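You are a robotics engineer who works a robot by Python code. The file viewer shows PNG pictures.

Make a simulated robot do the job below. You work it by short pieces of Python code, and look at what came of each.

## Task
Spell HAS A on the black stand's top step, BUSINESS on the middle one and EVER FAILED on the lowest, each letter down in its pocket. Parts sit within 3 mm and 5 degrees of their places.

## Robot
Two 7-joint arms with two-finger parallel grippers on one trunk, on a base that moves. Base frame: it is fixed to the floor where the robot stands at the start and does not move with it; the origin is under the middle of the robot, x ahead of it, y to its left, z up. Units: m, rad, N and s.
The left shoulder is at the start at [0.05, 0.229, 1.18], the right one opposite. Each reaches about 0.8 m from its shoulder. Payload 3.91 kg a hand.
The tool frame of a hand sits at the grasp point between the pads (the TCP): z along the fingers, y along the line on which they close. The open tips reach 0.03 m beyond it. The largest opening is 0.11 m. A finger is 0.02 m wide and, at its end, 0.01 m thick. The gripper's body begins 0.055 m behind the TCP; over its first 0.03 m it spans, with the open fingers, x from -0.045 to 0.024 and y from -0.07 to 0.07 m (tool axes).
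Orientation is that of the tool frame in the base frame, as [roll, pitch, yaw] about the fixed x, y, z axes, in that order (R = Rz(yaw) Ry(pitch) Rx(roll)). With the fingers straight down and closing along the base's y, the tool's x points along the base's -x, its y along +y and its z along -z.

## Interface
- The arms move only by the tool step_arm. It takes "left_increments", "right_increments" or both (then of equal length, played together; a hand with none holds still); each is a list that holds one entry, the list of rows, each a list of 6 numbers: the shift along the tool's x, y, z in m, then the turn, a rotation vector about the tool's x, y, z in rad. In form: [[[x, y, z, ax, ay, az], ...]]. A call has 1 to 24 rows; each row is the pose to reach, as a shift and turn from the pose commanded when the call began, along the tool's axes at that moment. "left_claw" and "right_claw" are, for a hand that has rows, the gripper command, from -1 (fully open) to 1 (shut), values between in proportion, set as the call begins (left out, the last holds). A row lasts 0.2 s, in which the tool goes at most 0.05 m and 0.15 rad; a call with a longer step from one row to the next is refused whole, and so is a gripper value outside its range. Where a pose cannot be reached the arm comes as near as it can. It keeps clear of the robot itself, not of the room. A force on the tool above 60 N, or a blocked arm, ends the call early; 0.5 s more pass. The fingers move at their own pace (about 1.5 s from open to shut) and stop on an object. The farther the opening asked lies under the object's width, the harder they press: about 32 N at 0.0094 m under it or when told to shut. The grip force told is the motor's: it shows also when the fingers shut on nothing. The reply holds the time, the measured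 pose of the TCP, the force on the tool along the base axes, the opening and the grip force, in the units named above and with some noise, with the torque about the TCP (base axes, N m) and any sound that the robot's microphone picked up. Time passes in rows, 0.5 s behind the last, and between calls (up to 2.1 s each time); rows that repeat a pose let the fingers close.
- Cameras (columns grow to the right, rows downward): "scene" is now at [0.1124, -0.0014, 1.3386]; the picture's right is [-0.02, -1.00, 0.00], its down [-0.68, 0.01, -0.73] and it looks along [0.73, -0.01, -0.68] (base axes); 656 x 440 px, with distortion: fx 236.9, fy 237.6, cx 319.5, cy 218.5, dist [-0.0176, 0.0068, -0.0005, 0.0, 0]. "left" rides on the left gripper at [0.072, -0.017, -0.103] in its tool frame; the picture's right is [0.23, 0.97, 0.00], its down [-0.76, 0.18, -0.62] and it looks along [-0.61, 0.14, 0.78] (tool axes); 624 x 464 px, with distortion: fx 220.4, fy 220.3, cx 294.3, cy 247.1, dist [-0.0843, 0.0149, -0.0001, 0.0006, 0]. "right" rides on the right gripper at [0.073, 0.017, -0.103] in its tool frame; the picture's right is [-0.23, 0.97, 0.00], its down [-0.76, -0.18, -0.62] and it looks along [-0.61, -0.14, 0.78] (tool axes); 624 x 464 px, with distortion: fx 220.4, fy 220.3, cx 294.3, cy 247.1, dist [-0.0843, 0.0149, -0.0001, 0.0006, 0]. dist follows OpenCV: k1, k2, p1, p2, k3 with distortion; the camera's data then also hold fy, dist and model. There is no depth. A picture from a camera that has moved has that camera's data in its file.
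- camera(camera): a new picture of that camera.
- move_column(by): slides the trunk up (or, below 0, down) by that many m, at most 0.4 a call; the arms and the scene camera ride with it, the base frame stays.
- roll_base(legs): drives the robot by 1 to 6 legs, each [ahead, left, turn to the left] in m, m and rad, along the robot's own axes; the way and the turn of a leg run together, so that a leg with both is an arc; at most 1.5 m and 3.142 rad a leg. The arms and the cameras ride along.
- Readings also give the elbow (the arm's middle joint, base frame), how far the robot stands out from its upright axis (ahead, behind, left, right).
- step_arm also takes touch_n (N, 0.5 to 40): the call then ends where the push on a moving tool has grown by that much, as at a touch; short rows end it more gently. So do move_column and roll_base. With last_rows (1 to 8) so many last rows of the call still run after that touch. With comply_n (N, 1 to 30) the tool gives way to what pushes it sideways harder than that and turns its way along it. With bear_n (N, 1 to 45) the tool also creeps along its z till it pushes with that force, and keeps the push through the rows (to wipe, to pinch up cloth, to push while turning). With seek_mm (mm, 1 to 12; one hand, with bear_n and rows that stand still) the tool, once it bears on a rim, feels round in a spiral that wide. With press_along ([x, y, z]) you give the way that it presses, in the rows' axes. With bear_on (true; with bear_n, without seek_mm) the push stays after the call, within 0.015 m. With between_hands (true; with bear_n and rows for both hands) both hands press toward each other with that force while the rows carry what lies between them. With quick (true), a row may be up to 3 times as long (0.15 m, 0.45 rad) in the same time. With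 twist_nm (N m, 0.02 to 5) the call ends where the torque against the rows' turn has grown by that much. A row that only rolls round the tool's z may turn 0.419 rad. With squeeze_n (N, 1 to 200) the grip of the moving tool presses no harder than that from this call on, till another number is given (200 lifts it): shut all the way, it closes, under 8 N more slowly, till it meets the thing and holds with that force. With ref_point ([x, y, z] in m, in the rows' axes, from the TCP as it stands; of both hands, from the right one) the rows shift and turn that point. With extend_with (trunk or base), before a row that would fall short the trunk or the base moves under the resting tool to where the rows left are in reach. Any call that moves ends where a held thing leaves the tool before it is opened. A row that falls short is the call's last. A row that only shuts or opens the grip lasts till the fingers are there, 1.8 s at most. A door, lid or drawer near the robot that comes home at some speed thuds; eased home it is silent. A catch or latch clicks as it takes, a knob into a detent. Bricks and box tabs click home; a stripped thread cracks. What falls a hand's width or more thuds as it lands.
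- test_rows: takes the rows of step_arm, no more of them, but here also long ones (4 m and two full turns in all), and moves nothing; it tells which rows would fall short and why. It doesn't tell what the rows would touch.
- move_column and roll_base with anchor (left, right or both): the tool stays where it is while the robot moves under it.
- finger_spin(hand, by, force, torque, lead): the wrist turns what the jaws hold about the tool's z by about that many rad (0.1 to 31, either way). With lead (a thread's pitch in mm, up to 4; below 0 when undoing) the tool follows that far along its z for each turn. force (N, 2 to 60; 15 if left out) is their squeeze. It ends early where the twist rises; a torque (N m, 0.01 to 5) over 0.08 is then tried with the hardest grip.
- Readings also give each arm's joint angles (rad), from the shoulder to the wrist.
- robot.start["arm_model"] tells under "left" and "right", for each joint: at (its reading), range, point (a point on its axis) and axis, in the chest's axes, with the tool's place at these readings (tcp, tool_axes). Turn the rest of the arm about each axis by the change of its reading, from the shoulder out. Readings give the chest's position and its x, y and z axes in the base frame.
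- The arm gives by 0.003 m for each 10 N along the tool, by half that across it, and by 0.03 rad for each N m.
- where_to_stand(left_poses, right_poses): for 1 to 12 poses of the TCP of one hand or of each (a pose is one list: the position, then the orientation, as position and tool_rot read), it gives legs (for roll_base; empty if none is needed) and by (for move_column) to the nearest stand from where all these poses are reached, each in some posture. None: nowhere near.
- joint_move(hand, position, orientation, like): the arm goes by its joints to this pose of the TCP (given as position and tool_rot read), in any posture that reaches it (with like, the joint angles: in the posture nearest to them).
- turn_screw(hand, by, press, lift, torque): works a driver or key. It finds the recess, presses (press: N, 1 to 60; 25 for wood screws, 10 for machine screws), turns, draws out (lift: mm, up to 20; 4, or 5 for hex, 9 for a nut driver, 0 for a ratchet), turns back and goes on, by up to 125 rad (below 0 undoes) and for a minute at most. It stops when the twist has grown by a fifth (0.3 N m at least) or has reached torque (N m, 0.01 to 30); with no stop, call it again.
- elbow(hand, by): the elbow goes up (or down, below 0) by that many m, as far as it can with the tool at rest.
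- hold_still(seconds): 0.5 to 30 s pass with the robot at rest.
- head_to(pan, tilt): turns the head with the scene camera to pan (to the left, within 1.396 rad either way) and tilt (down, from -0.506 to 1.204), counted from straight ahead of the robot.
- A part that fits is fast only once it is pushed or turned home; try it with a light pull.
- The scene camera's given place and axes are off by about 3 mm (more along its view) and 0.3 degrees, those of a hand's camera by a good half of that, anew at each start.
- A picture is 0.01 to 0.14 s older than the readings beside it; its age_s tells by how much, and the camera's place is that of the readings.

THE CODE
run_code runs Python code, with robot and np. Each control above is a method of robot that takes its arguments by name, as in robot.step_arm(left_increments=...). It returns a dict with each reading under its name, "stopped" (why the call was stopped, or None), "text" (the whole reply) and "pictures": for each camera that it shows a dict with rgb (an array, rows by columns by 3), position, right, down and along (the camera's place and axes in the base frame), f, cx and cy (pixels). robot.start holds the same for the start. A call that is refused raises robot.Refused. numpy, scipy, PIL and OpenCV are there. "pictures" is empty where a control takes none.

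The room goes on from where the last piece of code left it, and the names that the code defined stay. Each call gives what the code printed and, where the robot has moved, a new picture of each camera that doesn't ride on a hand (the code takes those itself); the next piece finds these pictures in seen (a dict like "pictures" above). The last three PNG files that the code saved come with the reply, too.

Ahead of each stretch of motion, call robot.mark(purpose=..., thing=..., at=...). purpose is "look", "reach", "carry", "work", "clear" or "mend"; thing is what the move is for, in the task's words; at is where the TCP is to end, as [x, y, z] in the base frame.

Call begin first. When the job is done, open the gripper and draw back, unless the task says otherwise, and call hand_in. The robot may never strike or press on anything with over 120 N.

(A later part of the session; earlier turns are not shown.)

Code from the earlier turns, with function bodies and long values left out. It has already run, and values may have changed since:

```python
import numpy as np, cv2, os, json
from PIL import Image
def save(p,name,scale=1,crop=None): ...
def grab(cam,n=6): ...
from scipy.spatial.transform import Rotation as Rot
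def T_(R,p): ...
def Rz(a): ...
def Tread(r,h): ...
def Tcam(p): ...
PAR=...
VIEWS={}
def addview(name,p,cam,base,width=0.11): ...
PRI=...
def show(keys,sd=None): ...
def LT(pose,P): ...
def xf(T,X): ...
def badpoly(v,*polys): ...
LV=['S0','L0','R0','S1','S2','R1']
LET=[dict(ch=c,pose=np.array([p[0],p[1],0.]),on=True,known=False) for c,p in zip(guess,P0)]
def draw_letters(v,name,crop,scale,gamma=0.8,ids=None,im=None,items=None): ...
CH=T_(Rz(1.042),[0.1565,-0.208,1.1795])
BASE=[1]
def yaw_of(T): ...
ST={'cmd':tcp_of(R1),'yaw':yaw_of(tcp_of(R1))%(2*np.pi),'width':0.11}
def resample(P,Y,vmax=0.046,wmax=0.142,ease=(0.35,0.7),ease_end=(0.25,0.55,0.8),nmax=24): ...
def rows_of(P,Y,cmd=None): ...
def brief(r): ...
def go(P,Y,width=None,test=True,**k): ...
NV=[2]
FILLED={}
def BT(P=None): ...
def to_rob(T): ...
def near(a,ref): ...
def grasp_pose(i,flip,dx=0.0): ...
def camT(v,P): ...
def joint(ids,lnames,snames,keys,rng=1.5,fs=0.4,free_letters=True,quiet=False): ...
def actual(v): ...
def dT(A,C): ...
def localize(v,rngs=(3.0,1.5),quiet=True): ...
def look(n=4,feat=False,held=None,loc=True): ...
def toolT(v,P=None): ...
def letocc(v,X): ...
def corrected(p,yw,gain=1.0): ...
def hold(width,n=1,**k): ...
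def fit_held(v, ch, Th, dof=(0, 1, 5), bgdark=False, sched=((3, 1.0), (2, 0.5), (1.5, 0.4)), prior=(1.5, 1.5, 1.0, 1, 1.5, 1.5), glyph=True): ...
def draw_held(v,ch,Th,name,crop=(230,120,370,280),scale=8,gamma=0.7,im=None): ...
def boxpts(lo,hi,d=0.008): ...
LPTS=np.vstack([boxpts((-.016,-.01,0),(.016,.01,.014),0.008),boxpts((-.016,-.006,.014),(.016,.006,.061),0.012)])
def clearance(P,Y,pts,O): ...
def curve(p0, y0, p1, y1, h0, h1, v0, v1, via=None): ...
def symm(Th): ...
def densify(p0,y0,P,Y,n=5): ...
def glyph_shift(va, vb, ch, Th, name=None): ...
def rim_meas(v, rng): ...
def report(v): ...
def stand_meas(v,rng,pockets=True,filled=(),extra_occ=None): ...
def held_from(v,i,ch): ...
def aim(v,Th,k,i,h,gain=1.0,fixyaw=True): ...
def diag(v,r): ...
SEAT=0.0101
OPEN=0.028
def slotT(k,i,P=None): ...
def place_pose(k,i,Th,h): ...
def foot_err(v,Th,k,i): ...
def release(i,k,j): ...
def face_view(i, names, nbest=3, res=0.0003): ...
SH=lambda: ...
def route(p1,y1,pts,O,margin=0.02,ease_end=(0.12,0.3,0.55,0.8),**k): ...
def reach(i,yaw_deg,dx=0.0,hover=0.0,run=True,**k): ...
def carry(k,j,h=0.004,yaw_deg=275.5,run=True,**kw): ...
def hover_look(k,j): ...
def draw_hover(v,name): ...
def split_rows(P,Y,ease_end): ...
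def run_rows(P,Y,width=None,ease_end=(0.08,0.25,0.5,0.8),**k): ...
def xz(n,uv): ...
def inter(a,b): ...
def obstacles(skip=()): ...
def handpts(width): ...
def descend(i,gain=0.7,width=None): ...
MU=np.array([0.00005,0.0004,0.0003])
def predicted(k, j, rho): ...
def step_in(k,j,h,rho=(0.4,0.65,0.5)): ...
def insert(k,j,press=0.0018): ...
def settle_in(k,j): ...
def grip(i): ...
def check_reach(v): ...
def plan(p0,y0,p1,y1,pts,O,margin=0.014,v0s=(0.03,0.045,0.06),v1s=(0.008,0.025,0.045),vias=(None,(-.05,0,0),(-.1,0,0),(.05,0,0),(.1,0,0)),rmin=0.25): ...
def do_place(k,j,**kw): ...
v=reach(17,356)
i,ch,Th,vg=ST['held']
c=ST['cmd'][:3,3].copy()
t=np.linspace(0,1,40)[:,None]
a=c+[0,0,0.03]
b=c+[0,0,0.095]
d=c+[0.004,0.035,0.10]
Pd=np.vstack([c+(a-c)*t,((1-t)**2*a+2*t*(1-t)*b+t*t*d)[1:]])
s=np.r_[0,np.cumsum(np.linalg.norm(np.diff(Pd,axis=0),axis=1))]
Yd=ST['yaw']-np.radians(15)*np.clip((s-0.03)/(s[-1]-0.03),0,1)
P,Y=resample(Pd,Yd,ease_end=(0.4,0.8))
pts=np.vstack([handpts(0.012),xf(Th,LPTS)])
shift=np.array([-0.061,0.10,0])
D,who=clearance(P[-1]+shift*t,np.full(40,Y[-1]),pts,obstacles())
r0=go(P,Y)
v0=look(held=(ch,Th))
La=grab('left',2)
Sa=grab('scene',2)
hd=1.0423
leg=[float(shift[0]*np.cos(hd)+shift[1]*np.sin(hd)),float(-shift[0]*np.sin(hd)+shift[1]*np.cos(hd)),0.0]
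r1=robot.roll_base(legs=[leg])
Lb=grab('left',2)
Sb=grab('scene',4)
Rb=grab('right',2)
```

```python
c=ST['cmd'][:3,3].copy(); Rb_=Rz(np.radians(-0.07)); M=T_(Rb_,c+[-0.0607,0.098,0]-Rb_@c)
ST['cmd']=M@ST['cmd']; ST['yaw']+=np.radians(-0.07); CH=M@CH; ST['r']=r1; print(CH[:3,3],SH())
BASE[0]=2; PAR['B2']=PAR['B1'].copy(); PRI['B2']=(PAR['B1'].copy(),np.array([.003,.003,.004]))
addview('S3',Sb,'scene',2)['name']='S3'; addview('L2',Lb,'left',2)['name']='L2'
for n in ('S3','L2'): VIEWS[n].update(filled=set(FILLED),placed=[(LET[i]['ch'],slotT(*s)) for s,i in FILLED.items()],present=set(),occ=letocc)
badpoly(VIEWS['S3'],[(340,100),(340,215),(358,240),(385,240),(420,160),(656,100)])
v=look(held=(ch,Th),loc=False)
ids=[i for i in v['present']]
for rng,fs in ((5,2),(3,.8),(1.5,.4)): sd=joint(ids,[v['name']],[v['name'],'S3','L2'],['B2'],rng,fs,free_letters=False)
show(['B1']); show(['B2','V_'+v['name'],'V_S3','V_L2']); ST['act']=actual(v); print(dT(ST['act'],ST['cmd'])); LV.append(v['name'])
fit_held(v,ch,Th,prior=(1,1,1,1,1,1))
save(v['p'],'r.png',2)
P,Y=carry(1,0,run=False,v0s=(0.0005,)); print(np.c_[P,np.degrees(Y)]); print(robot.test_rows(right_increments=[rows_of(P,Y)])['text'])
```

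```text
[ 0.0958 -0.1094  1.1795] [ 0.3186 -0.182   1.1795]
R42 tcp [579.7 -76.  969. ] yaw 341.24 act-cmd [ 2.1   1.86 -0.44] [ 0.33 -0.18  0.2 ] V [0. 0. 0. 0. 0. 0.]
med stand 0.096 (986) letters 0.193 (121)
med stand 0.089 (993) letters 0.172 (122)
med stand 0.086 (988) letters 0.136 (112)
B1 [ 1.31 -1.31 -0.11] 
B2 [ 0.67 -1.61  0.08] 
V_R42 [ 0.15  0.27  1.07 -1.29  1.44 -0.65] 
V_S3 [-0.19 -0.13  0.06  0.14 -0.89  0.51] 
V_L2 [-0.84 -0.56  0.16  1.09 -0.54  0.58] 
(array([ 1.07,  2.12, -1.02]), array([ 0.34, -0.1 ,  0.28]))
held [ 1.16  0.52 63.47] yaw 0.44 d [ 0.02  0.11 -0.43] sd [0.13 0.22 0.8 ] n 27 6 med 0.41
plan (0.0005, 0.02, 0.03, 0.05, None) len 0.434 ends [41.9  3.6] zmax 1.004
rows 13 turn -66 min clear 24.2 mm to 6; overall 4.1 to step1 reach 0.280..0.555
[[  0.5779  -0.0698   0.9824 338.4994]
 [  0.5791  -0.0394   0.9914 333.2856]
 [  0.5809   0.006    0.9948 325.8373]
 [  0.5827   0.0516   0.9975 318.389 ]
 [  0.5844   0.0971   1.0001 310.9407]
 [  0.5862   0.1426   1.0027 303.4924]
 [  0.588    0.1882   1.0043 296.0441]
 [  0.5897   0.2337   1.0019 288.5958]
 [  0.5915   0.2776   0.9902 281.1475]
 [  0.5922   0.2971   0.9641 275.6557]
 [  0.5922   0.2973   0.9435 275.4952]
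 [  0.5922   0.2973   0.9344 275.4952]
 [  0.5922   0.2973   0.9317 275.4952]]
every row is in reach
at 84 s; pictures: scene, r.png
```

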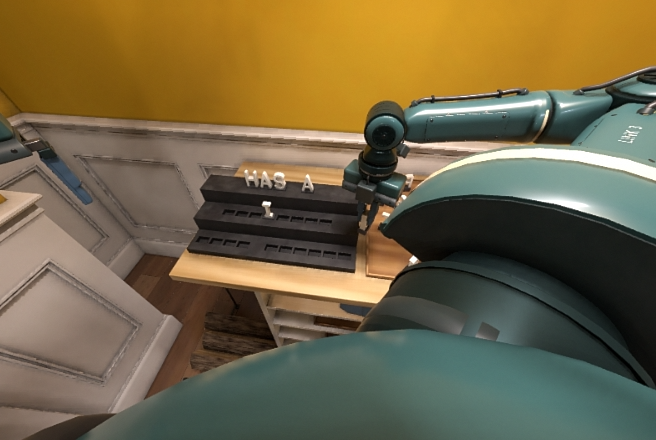

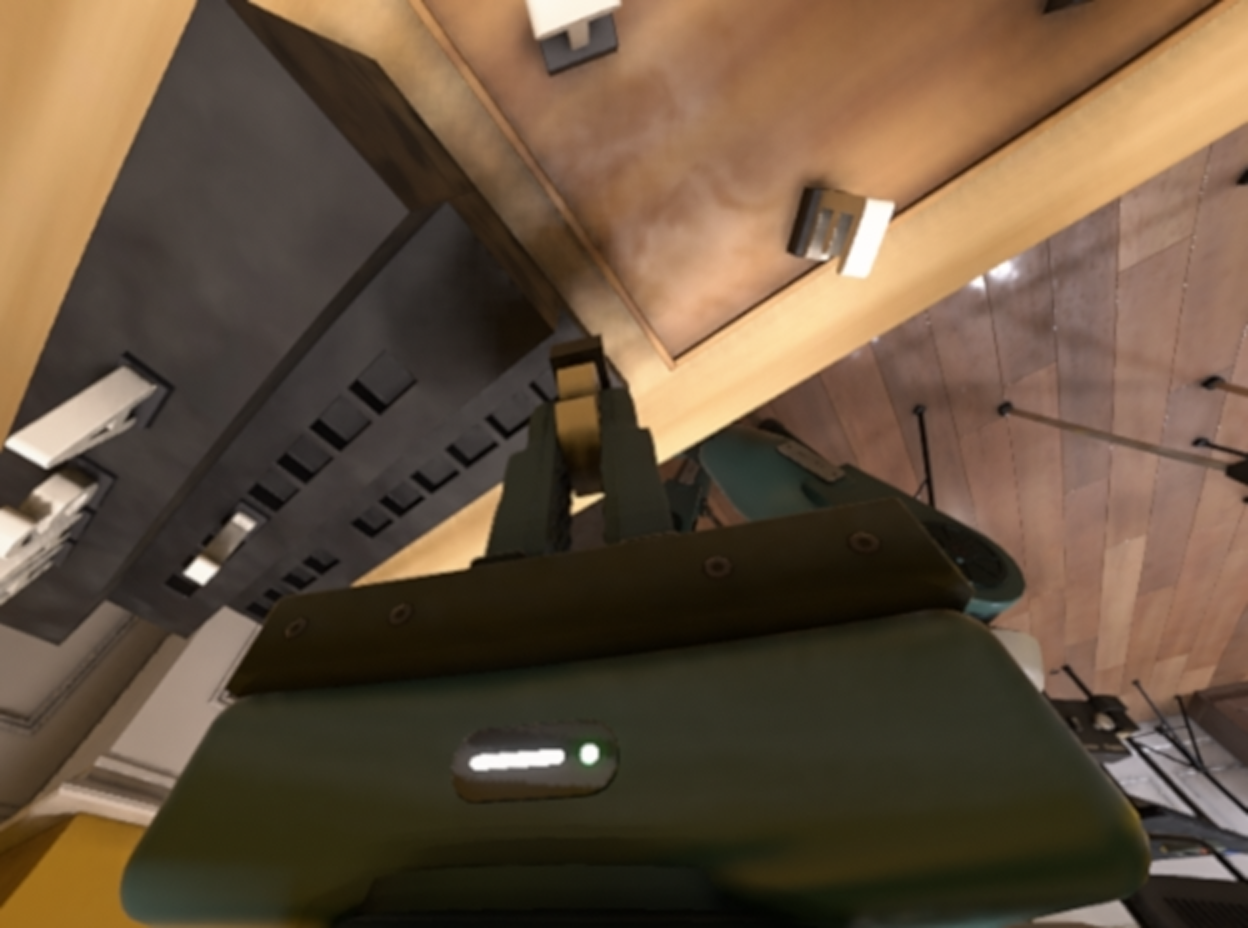

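```python
ST['cmd'][:3,3]+=[0.0005,0.0005,0]
ST['held']=(i,ch,Th,VIEWS['R41'])
do_place(1,0,v0s=(0.0005,))
```

```text
plan (0.0005, 0.02, 0.03, 0.05, None) len 0.434 ends [41.9  3.6] zmax 1.004
rows 13 turn -66 min clear 24.2 mm to 6; overall 4.1 to step1 reach 0.281..0.555
t 86.7 stop None pos [0.5899, 0.2979, 0.9329] F [-1.2, 0.1, -0.1] M [-0.02, 0.02, -0.02] w 0.0119 g 32.1 
  q [1.299, 0.457, -1.223, 1.021, 1.243, -1.623, -0.124] elb [0.5602, -0.006, 1.1163] chest [0.0961, -0.1086, 1.1836]
  >> right joints allow a turn about the tool's z of: [3.142, -2.793]
med stand 0.143 (139) letters 0.000 (0)
R43 tcp [589.6 298.7 933.2] yaw 276.02 act-cmd [-2.61  1.47  1.51] [ 0.35 -0.21  0.52] V [-0.3  0.8  1.4 -0.9  1.4 -0.7]
R43 act [-2.61  1.47  1.51] [ 0.35 -0.21  0.52] | cam [-2.95 -0.09  2.05] | read [-2.32  0.65  1.24] | fk [-4.74  0.6  -1.07]
glyph shift px [0.12 0.35] corr 0.64
foot vs pocket mm [-1.68 -2.27  5.21] deg [0.24 0.05 0.52]
t 87.4 stop None pos [0.5894, 0.296, 0.9298] F [1.0, 0.9, -0.4] M [0.04, -0.05, 0.0] w 0.0119 g 31.9 
  q [1.314, 0.468, -1.265, 1.026, 1.274, -1.604, -0.108] elb [0.5655, -0.0053, 1.116] chest [0.0966, -0.1084, 1.1808]
  >> right joints allow a turn about the tool's z of: [3.142, -2.793]
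med stand 0.125 (142) letters 0.000 (0)
R44 tcp [590.4 297.4 930. ] yaw 275.50 act-cmd [-2.65  1.2   1.39] [ 0.33 -0.24  0.37] V [ 0.3  0.2  1.6 -0.6  1.7  0.3]
R44 act [-2.65  1.2   1.39] [ 0.33 -0.24  0.37] | cam [-2.31 -0.1   2.45] | read [-3.65 -0.18  1.14] | fk [-4.42 -0.2  -0.05]
glyph shift px [0.11 0.4 ] corr 0.63
foot vs pocket mm [-0.24 -1.6   2.08] deg [0.27 0.03 0.  ]
t 88.1 stop None pos [0.5916, 0.2976, 0.9295] F [1.7, -1.1, 0.6] M [-0.06, -0.06, 0.04] w 0.0119 g 32.0 
  q [1.314, 0.461, -1.265, 1.012, 1.272, -1.602, -0.115] elb [0.5658, -0.0029, 1.1117] chest [0.0965, -0.1083, 1.1808]
  >> right joints allow a turn about the tool's z of: [3.142, -2.793]
med stand 0.128 (142) letters 0.000 (0)
R45 tcp [591.3 298.5 928.6] yaw 275.49 act-cmd [-2.3   2.21  0.82] [ 0.18 -0.22  0.36] V [ 0.1  0.   0.2  0.   2.  -0.6]
R45 act [-2.3   2.21  0.82] [ 0.18 -0.22  0.36] | cam [-2.01  1.98  0.97] | read [-1.98  1.31  1.71] | fk [-4.27  1.04 -0.39]
glyph shift px [0.16 0.39] corr 0.63
foot vs pocket mm [-1.11 -0.65  0.65] deg [ 0.24 -0.11 -0.01]
Traceback (most recent call last):
  File "code53", line 4, in <module>
    do_place(1,0,v0s=(0.0005,))
    ~~~~~~~~^^^^^^^^^^^^^^^^^^^
  File "code50", line 29, in do_place
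    ok=settle_in(k,j); assert ok
  File "code48", line 26, in settle_in
    if off()>0.0009: raise RuntimeError('not lined up')
                     ^^^^^^^^^^^^^^^^^^^^^^^^^^^^^^^^^^
RuntimeError: not lined up
at 88 s; pictures: scene, a.png
```

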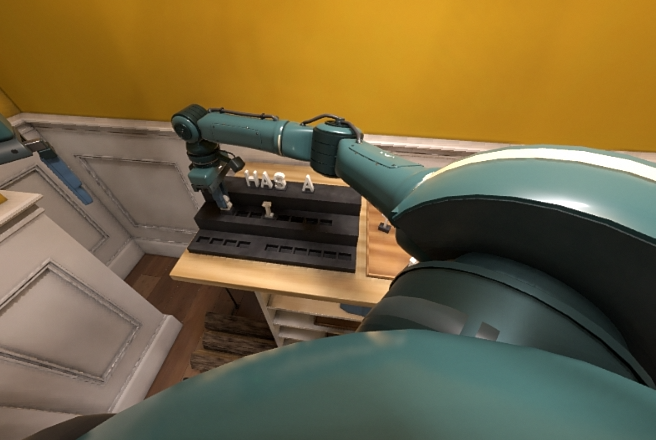

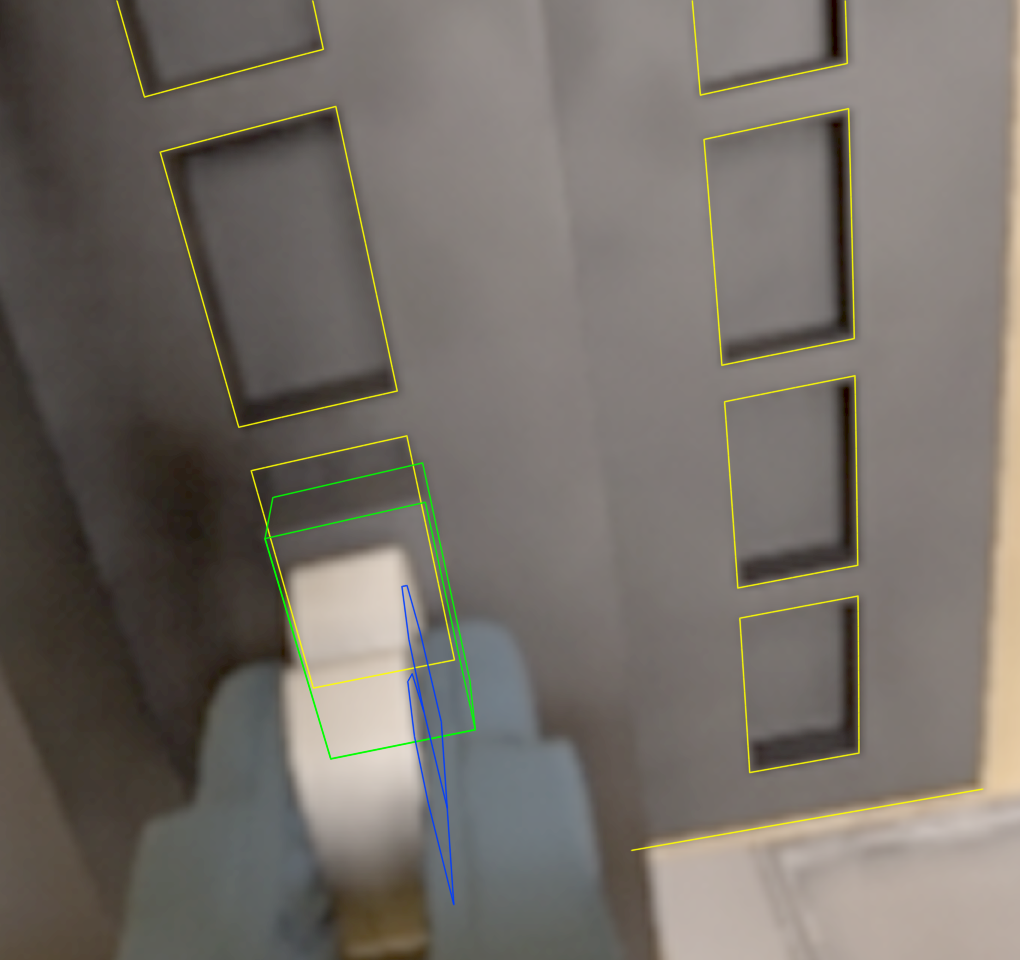

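```python
MU0=MU.copy(); MU=np.array([-0.0025,0.0017,0.0011])
step_in(1,0,0.0007,(0.6,0.7,0.8))
e=ST['v']['e'][0]; assert np.abs(e[:2]).max()<0.0009
ok=insert(1,0)
```

```text
t 88.8 stop None pos [0.5899, 0.2956, 0.9301] F [-0.4, 0.2, -0.3] M [0.0, -0.01, 0.01] w 0.0119 g 32.3 
  q [1.312, 0.469, -1.264, 1.023, 1.274, -1.602, -0.113] elb [0.5676, -0.0049, 1.1143] chest [0.0965, -0.1084, 1.1808]
  >> right joints allow a turn about the tool's z of: [3.142, -2.793]
med stand 0.122 (140) letters 0.000 (0)
R46 tcp [591.3 297.1 928.8] yaw 275.53 act-cmd [-3.09  1.74  1.01] [ 0.36 -0.22  0.4 ] V [-0.8 -0.3  0.9  0.2  1.1 -0.5]
R46 act [-3.09  1.74  1.01] [ 0.36 -0.22  0.4 ] | cam [-3.82  1.54  1.92] | read [-4.51  0.21  2.31] | fk [-4.69  0.16 -0.28]
glyph shift px [0.12 0.42] corr 0.63
foot vs pocket mm [ 0.04 -0.72  0.83] deg [0.25 0.06 0.03]
t 90.0 stop None pos [0.5926, 0.297, 0.9189] F [-0.9, 0.3, 2.4] M [-0.02, 0.02, 0.0] w 0.0119 g 32.2 
  q [1.295, 0.461, -1.265, 1.004, 1.264, -1.581, -0.124] elb [0.5644, -0.0044, 1.1105] chest [0.0964, -0.1085, 1.1809]
  >> right joints allow a turn about the tool's z of: [3.142, -2.793]
med stand 0.147 (152) letters 0.000 (0)
R47 tcp [592.5 297.4 917.5] yaw 275.49 act-cmd [-2.43  1.91  2.43] [ 0.29 -0.2   0.36] V [-0.2  0.8  1.2 -0.8  2.  -0.1]
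R47 act [-2.43  1.91  2.43] [ 0.29 -0.2   0.36] | cam [-2.54  0.46  2.81] | read [-2.35  1.48  3.87] | fk [-4.25  0.9   1.23]
glyph shift px [0.06 0.63] corr 0.60
foot vs pocket mm [ -0.05   0.47 -10.5 ] deg [ 0.22 -0.01 -0.  ]
IN
at 90 s; pictures: scene
```

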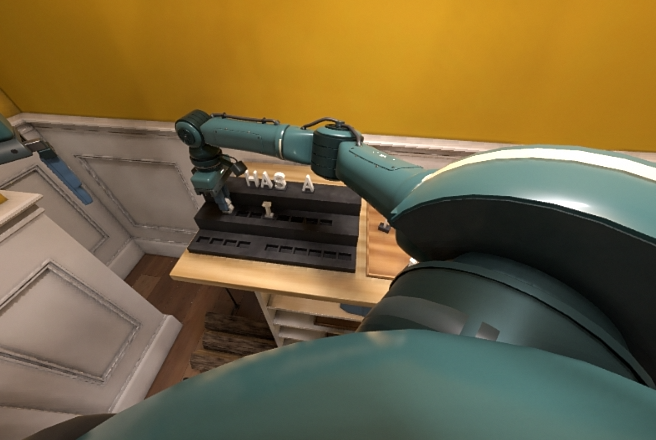

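```python
def release(i,k,j):
    c=ST['cmd'][:3,3].copy(); up=float(np.clip(ST['act'][2,3]-c[2]-MU[2],0,0.005)); y=ST['yaw']
    robot.mark(purpose='clear',thing='letter '+LET[i]['ch'],at=[float(x) for x in c+[0,0,up]])
    r=go(np.array([c+[0,0,up]]*2),np.full(2,y),width=OPEN,test=False); FILLED[(k,j)]=i
    if r['right_width']<0.025: raise RuntimeError('not open')
    return look()
def reanchor(dp,dw_deg):
    C=ST['cmd']; y0=yaw_of(C); ST['cmd']=T_(Rot.from_rotvec(np.radians(dw_deg)).as_matrix()@C[:3,:3],C[:3,3]+dp); ST['yaw']+=(yaw_of(ST['cmd'])-y0+np.pi)%(2*np.pi)-np.pi
v=release(17,1,0)
reanchor(np.array([-0.0025,0.0017,0.0011])-MU0,[0.32,-0.22,0.4]); MU=MU0.copy(); NANCH=NV[0]
v=reach(12,163,dx=0.0); check_reach(v); draw_letters(v,'b.png',(0,0,624,300),2.5,0.8) if False else None
draw_letters(v,'b.png',(0,0,624,300),2.5,0.8); Image.fromarray(face_view(12,LV,3,0.0001)).save('c.png')
```

```text
t 90.6 stop None pos [0.5909, 0.2957, 0.9169] F [-0.1, 0.2, -0.4] M [0.02, -0.03, -0.04] w 0.0276 g 0.0 
  q [1.293, 0.466, -1.265, 1.014, 1.264, -1.583, -0.119] elb [0.5656, -0.0068, 1.1077] chest [0.0965, -0.1084, 1.1808]
  >> right joints allow a turn about the tool's z of: [3.142, -2.793]
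med stand 0.142 (150) letters 0.000 (0)
R48 tcp [592.3 296.3 916.9] yaw 275.50 act-cmd [-2.63  0.75  0.5 ] [ 0.27 -0.22  0.37] V [-1.1  1.7  1.3 -1.6  1.2 -0.6]
plan (0.03, 0.04, 0.045, 0.03, (-0.05, 0, 0)) len 0.783 ends [7.3 6.7] zmax 0.981
rows 21 turn -112 min clear 20.0 mm to 17; overall 6.7 to 12 reach 0.339..0.556
t 95.2 stop None pos [0.7299, -0.3632, 0.8697] F [-0.4, 0.2, -0.4] M [0.02, 0.0, -0.01] w 0.0276 g 0.0 
  q [1.101, 2.087, -1.838, 1.539, 1.88, -0.92, 0.649] elb [0.5002, -0.4281, 1.2368] chest [0.0965, -0.1084, 1.1805]
  >> right joints allow a turn about the tool's z of: [2.443, -3.665]
med stand 0.000 (0) letters 0.221 (824)
R49 tcp [ 730.2 -363.1  870. ] yaw 163.05 act-cmd [-3.2  -0.59  0.49] [-0.12  0.07 -0.27] V [-1.2 -0.9 -0.  -0.   0.7  0.6]
R49 act [-3.2  -0.59  0.49] [-0.12  0.07 -0.27] | cam [-2.04 -0.01  1.03] | read [-3.47 -0.69  0.23] | fk [-3.29 -1.84 -0.49]
letter in tool [-2.84  2.9  63.78]
held [-2.86  3.09 63.78] yaw -0.72 d [-0.03 -0.19  0.45] sd [0.11 0.12 0.55] n 31 27 med 0.17
at 95 s; pictures: scene, b.png, c.png
```

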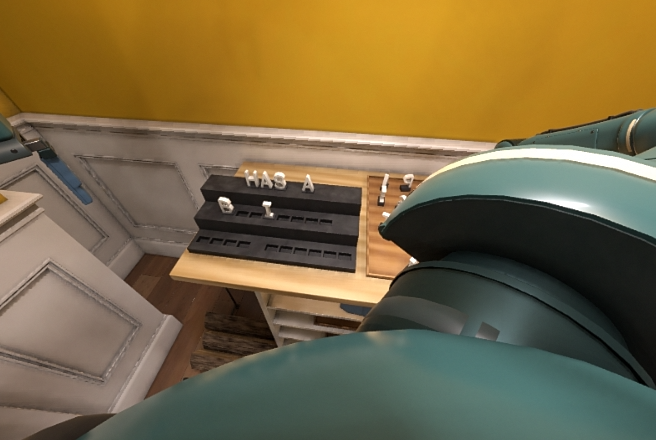

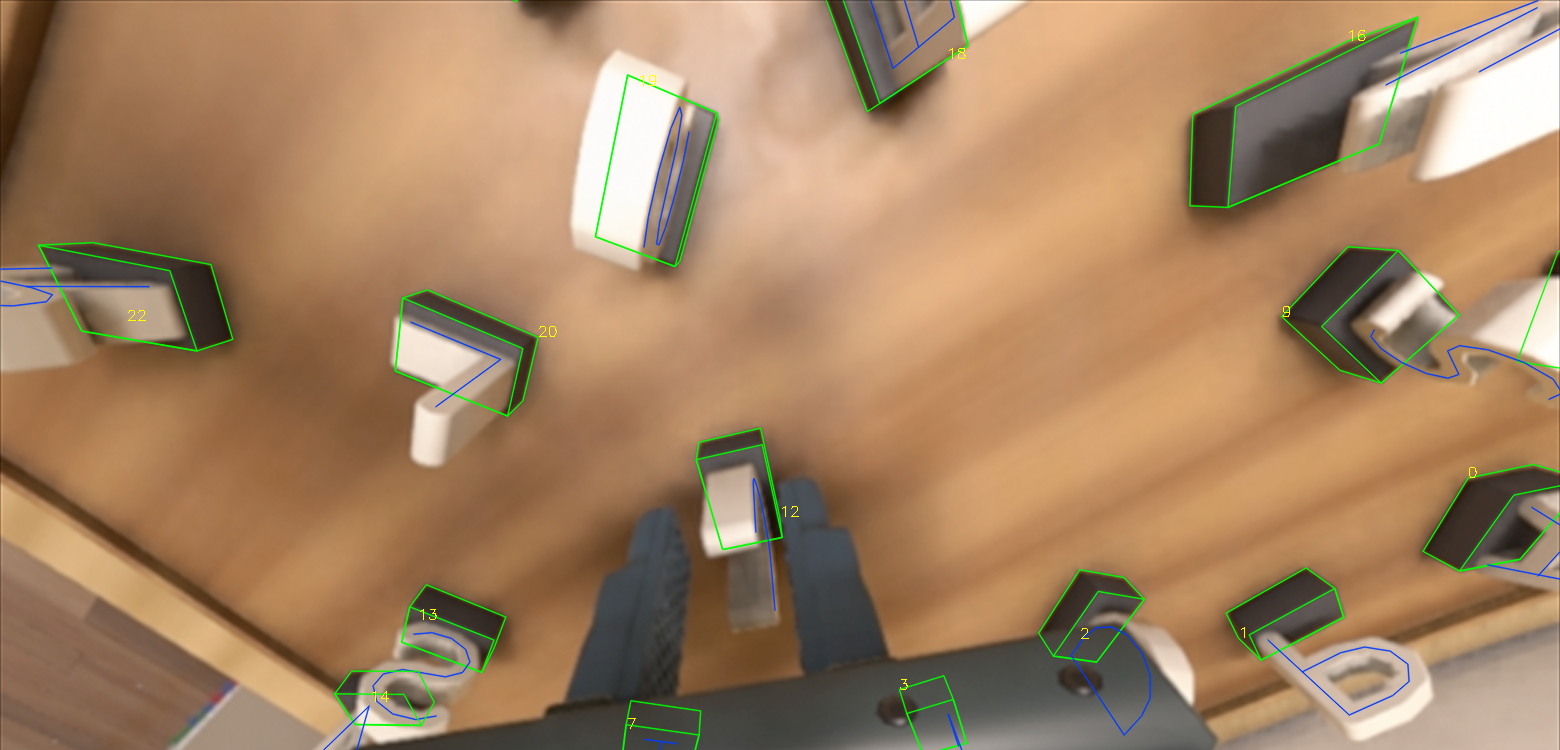

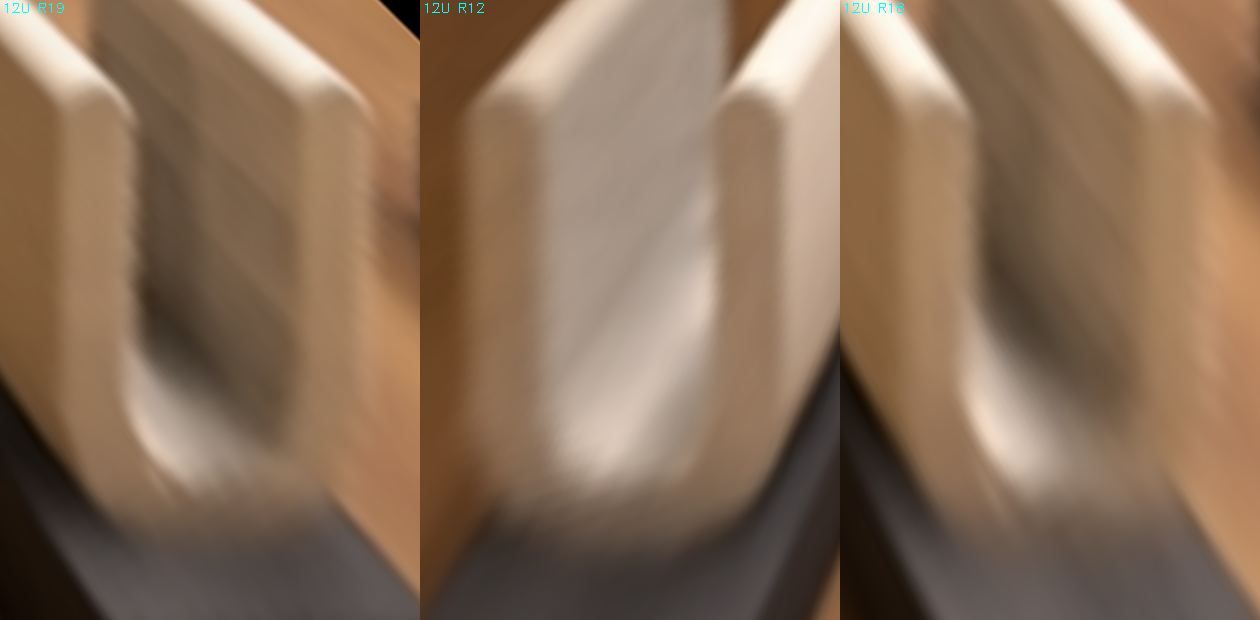

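```python
reanchor(np.array([-0.0031,-0.0008,0.0004]),[0,0,-0.27]); NANCH=NV[0]-1; VIEWS['R49']['cmd']=ST['cmd'].copy()
g,yw=grasp_pose(12,0,0.0065); g,yw=corrected(g,near(yw,ST['yaw']),0.7); print(g-ST['cmd'][:3,3])
r=go(np.array([(g+ST['cmd'][:3,3])/2,g]),np.full(2,yw))
v=look(); T=np.linalg.inv(toolT(v))@LT(LET[12]['pose'],PAR); v['Tl']=fit_held(v,'U',T); check_reach(v)
Th=grip(12)
v=carry(1,1); draw_hover(v,'a.png')
```

```text
[-0.003   0.0031 -0.0008]
t 95.9 stop None pos [0.7278, -0.3608, 0.8709] F [0.1, 0.7, 0.3] M [0.02, -0.02, -0.01] w 0.0276 g 0.1 
  q [1.094, 2.091, -1.834, 1.56, 1.871, -0.915, 0.667] elb [0.4988, -0.4307, 1.2409] chest [0.0965, -0.1083, 1.1805]
  >> right joints allow a turn about the tool's z of: [2.443, -3.665]
med stand 0.000 (0) letters 0.235 (802)
R50 tcp [ 727.1 -359.5  869.9] yaw 163.05 act-cmd [-0.18  0.69  0.84] [-0.1   0.04 -0.26] V [-0.8 -0.5  0.4 -1.4 -0.1  1.9]
held [-6.83  0.61 63.77] yaw -1.20 d [-0.06 -0.29  0.94] sd [0.11 0.1  0.4 ] n 26 41 med 0.11
t 96.7 stop None pos [0.7279, -0.361, 0.8709] F [0.1, -0.4, -0.3] M [-0.02, 0.01, 0.03] w 0.0114 g 32.7 
  q [1.094, 2.091, -1.834, 1.559, 1.871, -0.915, 0.661] elb [0.4988, -0.4307, 1.2409] chest [0.0965, -0.1084, 1.1805]
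  >> right joints allow a turn about the tool's z of: [2.443, -3.665]
med stand 0.000 (0) letters 0.223 (744)
R51 tcp [ 727.2 -359.7  869.9] yaw 163.37 act-cmd [-0.12  0.52  0.84] [-0.12  0.03  0.05] V [ 0.7 -0.4  0.4 -0.9  2.3  0.9]
moved by the pads: 0.21 mm
held [-6.78  0.66 63.78] yaw -0.03 d [-0.14 -0.01  0.03] sd [0.11 0.07 0.23] n 27 0 med 0.11
plan (0.03, 0.065, 0.015, 0.08, (-0.05, 0, 0)) len 0.741 ends [44.7  3.7] zmax 1.012
rows 20 turn 112 min clear 18.0 mm to 6; overall 4.1 to step1 reach 0.325..0.517
t 101.2 stop None pos [0.5972, 0.2486, 0.9317] F [-0.4, 0.6, 0.5] M [0.0, -0.02, 0.0] w 0.0113 g 31.5 
  q [1.222, 0.618, -1.152, 1.262, 1.241, -1.681, -0.058] elb [0.5877, -0.0492, 1.0952] chest [0.0961, -0.1101, 1.1774]
  >> right joints allow a turn about the tool's z of: [3.142, -2.967]
med stand 0.130 (109) letters 0.000 (0)
R52 tcp [596.5 250.5 931.2] yaw 275.37 act-cmd [-0.22 -0.02 -0.78] [-0.14  0.18 -0.09] V [ 0.1  1.6 -0.2 -1.3  1.2 -0.4]
R52 act [-0.22 -0.02 -0.78] [-0.14  0.18 -0.09] | cam [-0.16 -1.32 -2.08] | read [ 0.47 -1.96 -0.26] | fk [-2.36 -1.08  0.88]
glyph shift px [0.51 0.16] corr 0.97
foot vs pocket mm [ 0.53 -0.51  2.91] deg [-0.19 -0.13 -0.09]
at 101 s; pictures: scene, held.png, a.png
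```

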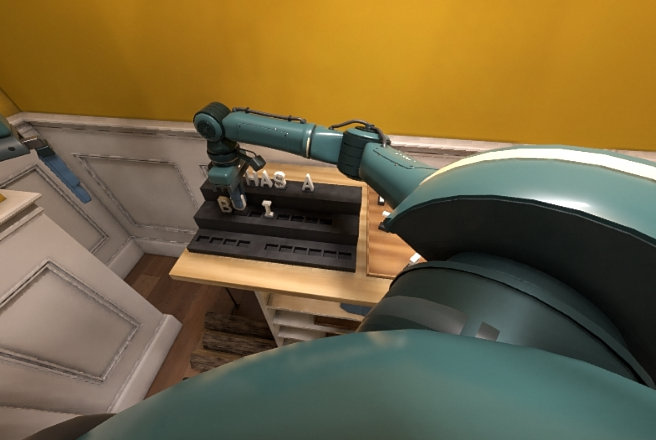

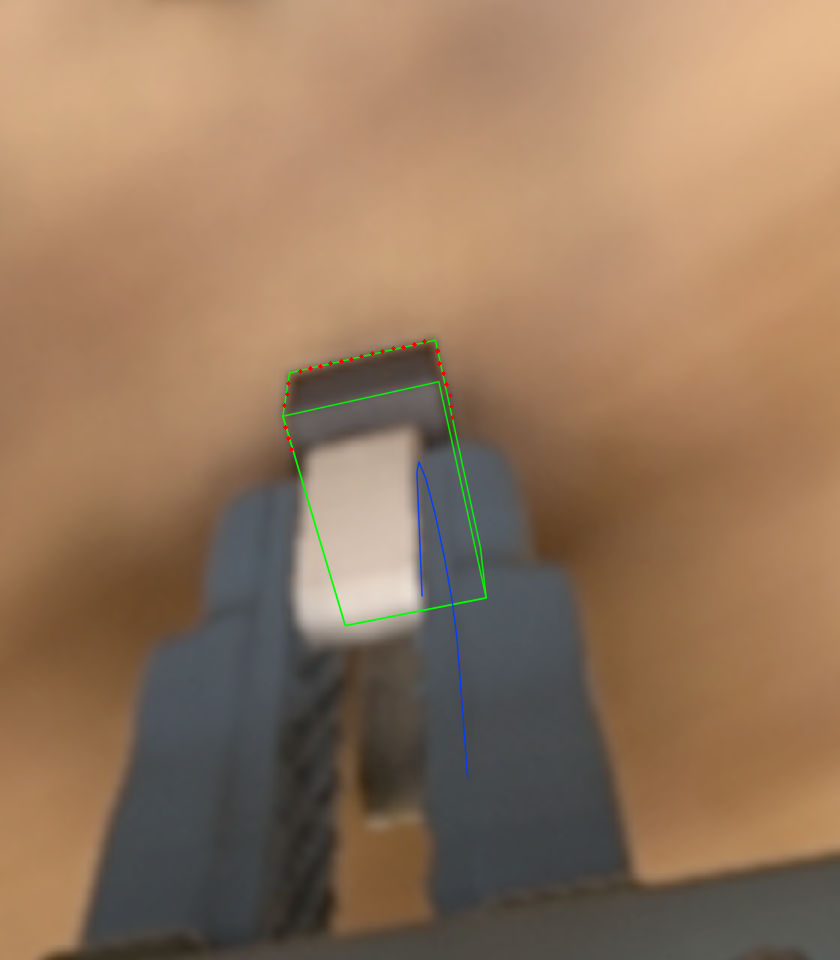

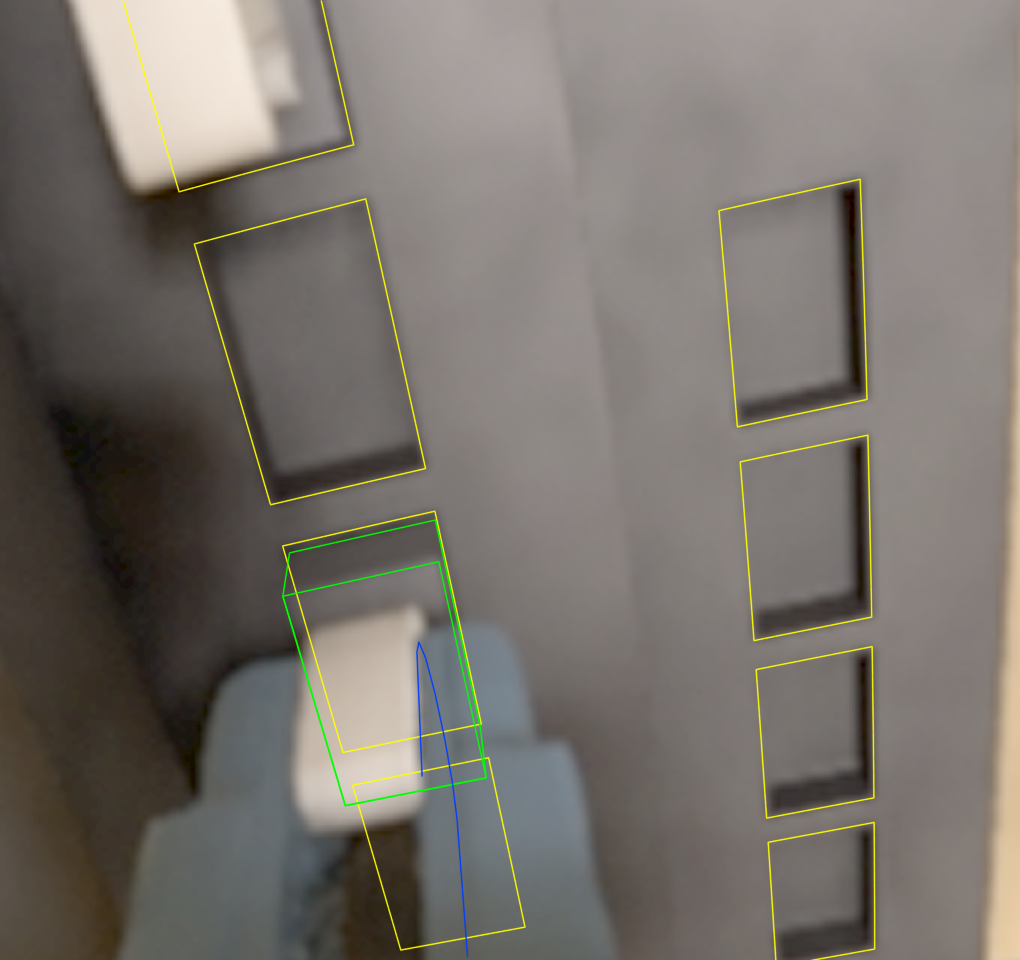

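```python
def settle_in(k,j):
    def off(): return max(np.abs(ST['v']['e'][0][:2]).max(),np.abs(predicted(k,j,(0.5,0.7,0.5))[0][:2]).max())
    if off()>0.00055:
        step_in(k,j,0.0016,(0.5,0.7,0.5))
        if off()>0.0009: step_in(k,j,0.0009,(0.7,0.75,0.8))
    if off()>0.0009: raise RuntimeError('not lined up')
    return insert(k,j)
assert settle_in(1,1)
v=release(12,1,1)
OFFT=np.array([0.0,0.0005,0.0002])
v=reach(19,310); check_reach(v); Th=grip(19)
do_place(1,2)
```

```text
t 102.4 stop None pos [0.596, 0.25, 0.918] F [-0.2, 0.2, 1.4] M [-0.03, -0.02, 0.01] w 0.0113 g 31.9 
  q [1.203, 0.611, -1.157, 1.244, 1.227, -1.655, -0.066] elb [0.5857, -0.0473, 1.0902] chest [0.096, -0.1102, 1.1774]
  >> right joints allow a turn about the tool's z of: [3.142, -2.967]
med stand 0.154 (118) letters 0.000 (0)
R53 tcp [597.3 251.6 917.8] yaw 275.33 act-cmd [0.15 0.57 0.98] [-0.08  0.17 -0.13] V [ 0.6 -0.1  0.6 -0.2  1.1 -0.2]
R53 act [0.15 0.57 0.98] [-0.08  0.17 -0.13] | cam [0.85 0.11 1.52] | read [-1.11 -1.05  1.17] | fk [-1.38 -0.46  2.97]
glyph shift px [0.52 0.32] corr 0.95
foot vs pocket mm [ -0.55   0.35 -10.45] deg [-0.18 -0.07 -0.13]
IN
t 103.4 stop None pos [0.5971, 0.2523, 0.9165] F [0.5, -0.4, 0.1] M [0.01, -0.02, -0.03] w 0.0281 g 0.0 
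  q [1.201, 0.611, -1.157, 1.246, 1.225, -1.653, -0.072] elb [0.5868, -0.0478, 1.089] chest [0.0961, -0.1101, 1.1774]
  >> right joints allow a turn about the tool's z of: [3.142, -2.967]
med stand 0.153 (110) letters 0.000 (0)
R54 tcp [597.  251.6 916.9] yaw 275.65 act-cmd [-0.14  0.52 -0.56] [-0.02  0.    0.19] V [ 0.7 -0.2  0.6 -0.3  1.4 -0.8]
plan (0.03, 0.04, 0.045, 0.03, None) len 0.697 ends [7.  7.7] zmax 0.980
rows 19 turn 35 min clear 20.5 mm to 12; overall 7.0 to 12 reach 0.320..0.520
t 107.5 stop None pos [0.6544, -0.3385, 0.8694] F [0.0, 0.3, 0.2] M [0.01, -0.01, 0.0] w 0.0281 g 0.1 
  q [1.075, 2.239, -1.866, 1.892, 1.688, -0.836, -1.677] elb [0.4589, -0.4474, 1.2591] chest [0.0974, -0.1093, 1.1801]
  >> right joints allow a turn about the tool's z of: [5.411, -1.222]
med stand 0.000 (0) letters 0.232 (577)
R55 tcp [ 655.8 -337.2  869.1] yaw 310.48 act-cmd [2.79 1.07 0.13] [-0.15  0.11  0.17] V [-0.1 -0.2  0.6  2.5 -0.4 -2.6]
R55 act [2.79 1.07 0.13] [-0.15  0.11  0.17] | cam [2.62 0.98 0.9 ] | read [ 1.39 -0.27  0.43] | fk [-0.07 -0.57 -1.1 ]
letter in tool [-1.42  2.94 62.94]
held [-1.52  2.82 62.94] yaw -0.40 d [-0.1   0.13  0.57] sd [0.17 0.16 0.72] n 21 16 med 0.21
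t 108.3 stop None pos [0.6545, -0.3385, 0.8695] F [-0.2, 0.0, 0.1] M [0.0, 0.01, 0.02] w 0.0116 g 31.8 
  q [1.075, 2.239, -1.866, 1.892, 1.686, -0.836, -1.677] elb [0.4589, -0.4474, 1.2591] chest [0.0973, -0.1094, 1.1801]
  >> right joints allow a turn about the tool's z of: [5.411, -1.222]
med stand 0.000 (0) letters 0.241 (545)
R56 tcp [ 656.  -337.1  869. ] yaw 310.45 act-cmd [3.01 1.15 0.06] [-0.13  0.08  0.15] V [-0.3 -0.3  0.7  2.2 -0.7 -2.5]
moved by the pads: -2.56 mm
held [-1.62  0.63 62.87] yaw -0.05 d [-0.11  0.02  0.05] sd [0.15 0.07 0.23] n 24 2 med 0.15
plan (0.03, 0.095, 0.05, 0.03, None) len 0.693 ends [17.9  3.7] zmax 1.009
rows 19 turn -35 min clear 17.3 mm to 6; overall 3.5 to 6 reach 0.318..0.492
t 112.5 stop None pos [0.5991, 0.2156, 0.9324] F [-0.2, 0.4, 0.6] M [0.04, -0.01, 0.01] w 0.0116 g 32.4 
  q [1.182, 0.733, -1.148, 1.408, 1.267, -1.67, -0.033] elb [0.6005, -0.0809, 1.0979] chest [0.096, -0.1093, 1.1815]
  >> right joints allow a turn about the tool's z of: [3.142, -2.967]
med stand 0.156 (120) letters 0.000 (0)
R57 tcp [600.8 217.  931.1] yaw 275.83 act-cmd [0.83 0.1  0.02] [-0.04  0.25  0.39] V [-1.7  0.5 -0.4 -0.7  0.6 -0.7]
R57 act [0.83 0.1  0.02] [-0.04  0.25  0.39] | cam [-0.85  0.08 -0.7 ] | read [-0.84 -1.3   1.35] | fk [-1.3  -0.56 -1.67]
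glyph shift px [-0.37  0.79] corr 0.80
foot vs pocket mm [0.4  0.46 3.73] deg [-0.26  0.03  0.39]
t 113.8 stop None pos [0.6003, 0.217, 0.9171] F [-0.4, -0.3, 2.8] M [-0.06, -0.02, 0.02] w 0.0116 g 32.0 
  q [1.159, 0.726, -1.154, 1.393, 1.251, -1.642, -0.04] elb [0.5969, -0.0831, 1.0913] chest [0.0959, -0.1095, 1.1815]
  >> right joints allow a turn about the tool's z of: [3.316, -2.967]
med stand 0.194 (110) letters 0.000 (0)
R58 tcp [600.8 217.4 917.1] yaw 275.78 act-cmd [1.09 0.19 1.8 ] [-0.03  0.27  0.34] V [-0.4  0.9  0.2 -1.5  0.4  0.3]
R58 act [1.09 0.19 1.8 ] [-0.03  0.27  0.34] | cam [ 0.61 -0.78  1.26] | read [ 0.61 -0.19  1.76] | fk [-0.73 -0.02 -0.44]
glyph shift px [-0.27  2.35] corr 0.58
foot vs pocket mm [  0.01   0.48 -10.21] deg [-0.27  0.04  0.34]
IN
at 114 s; pictures: scene, held.png, a.png
```

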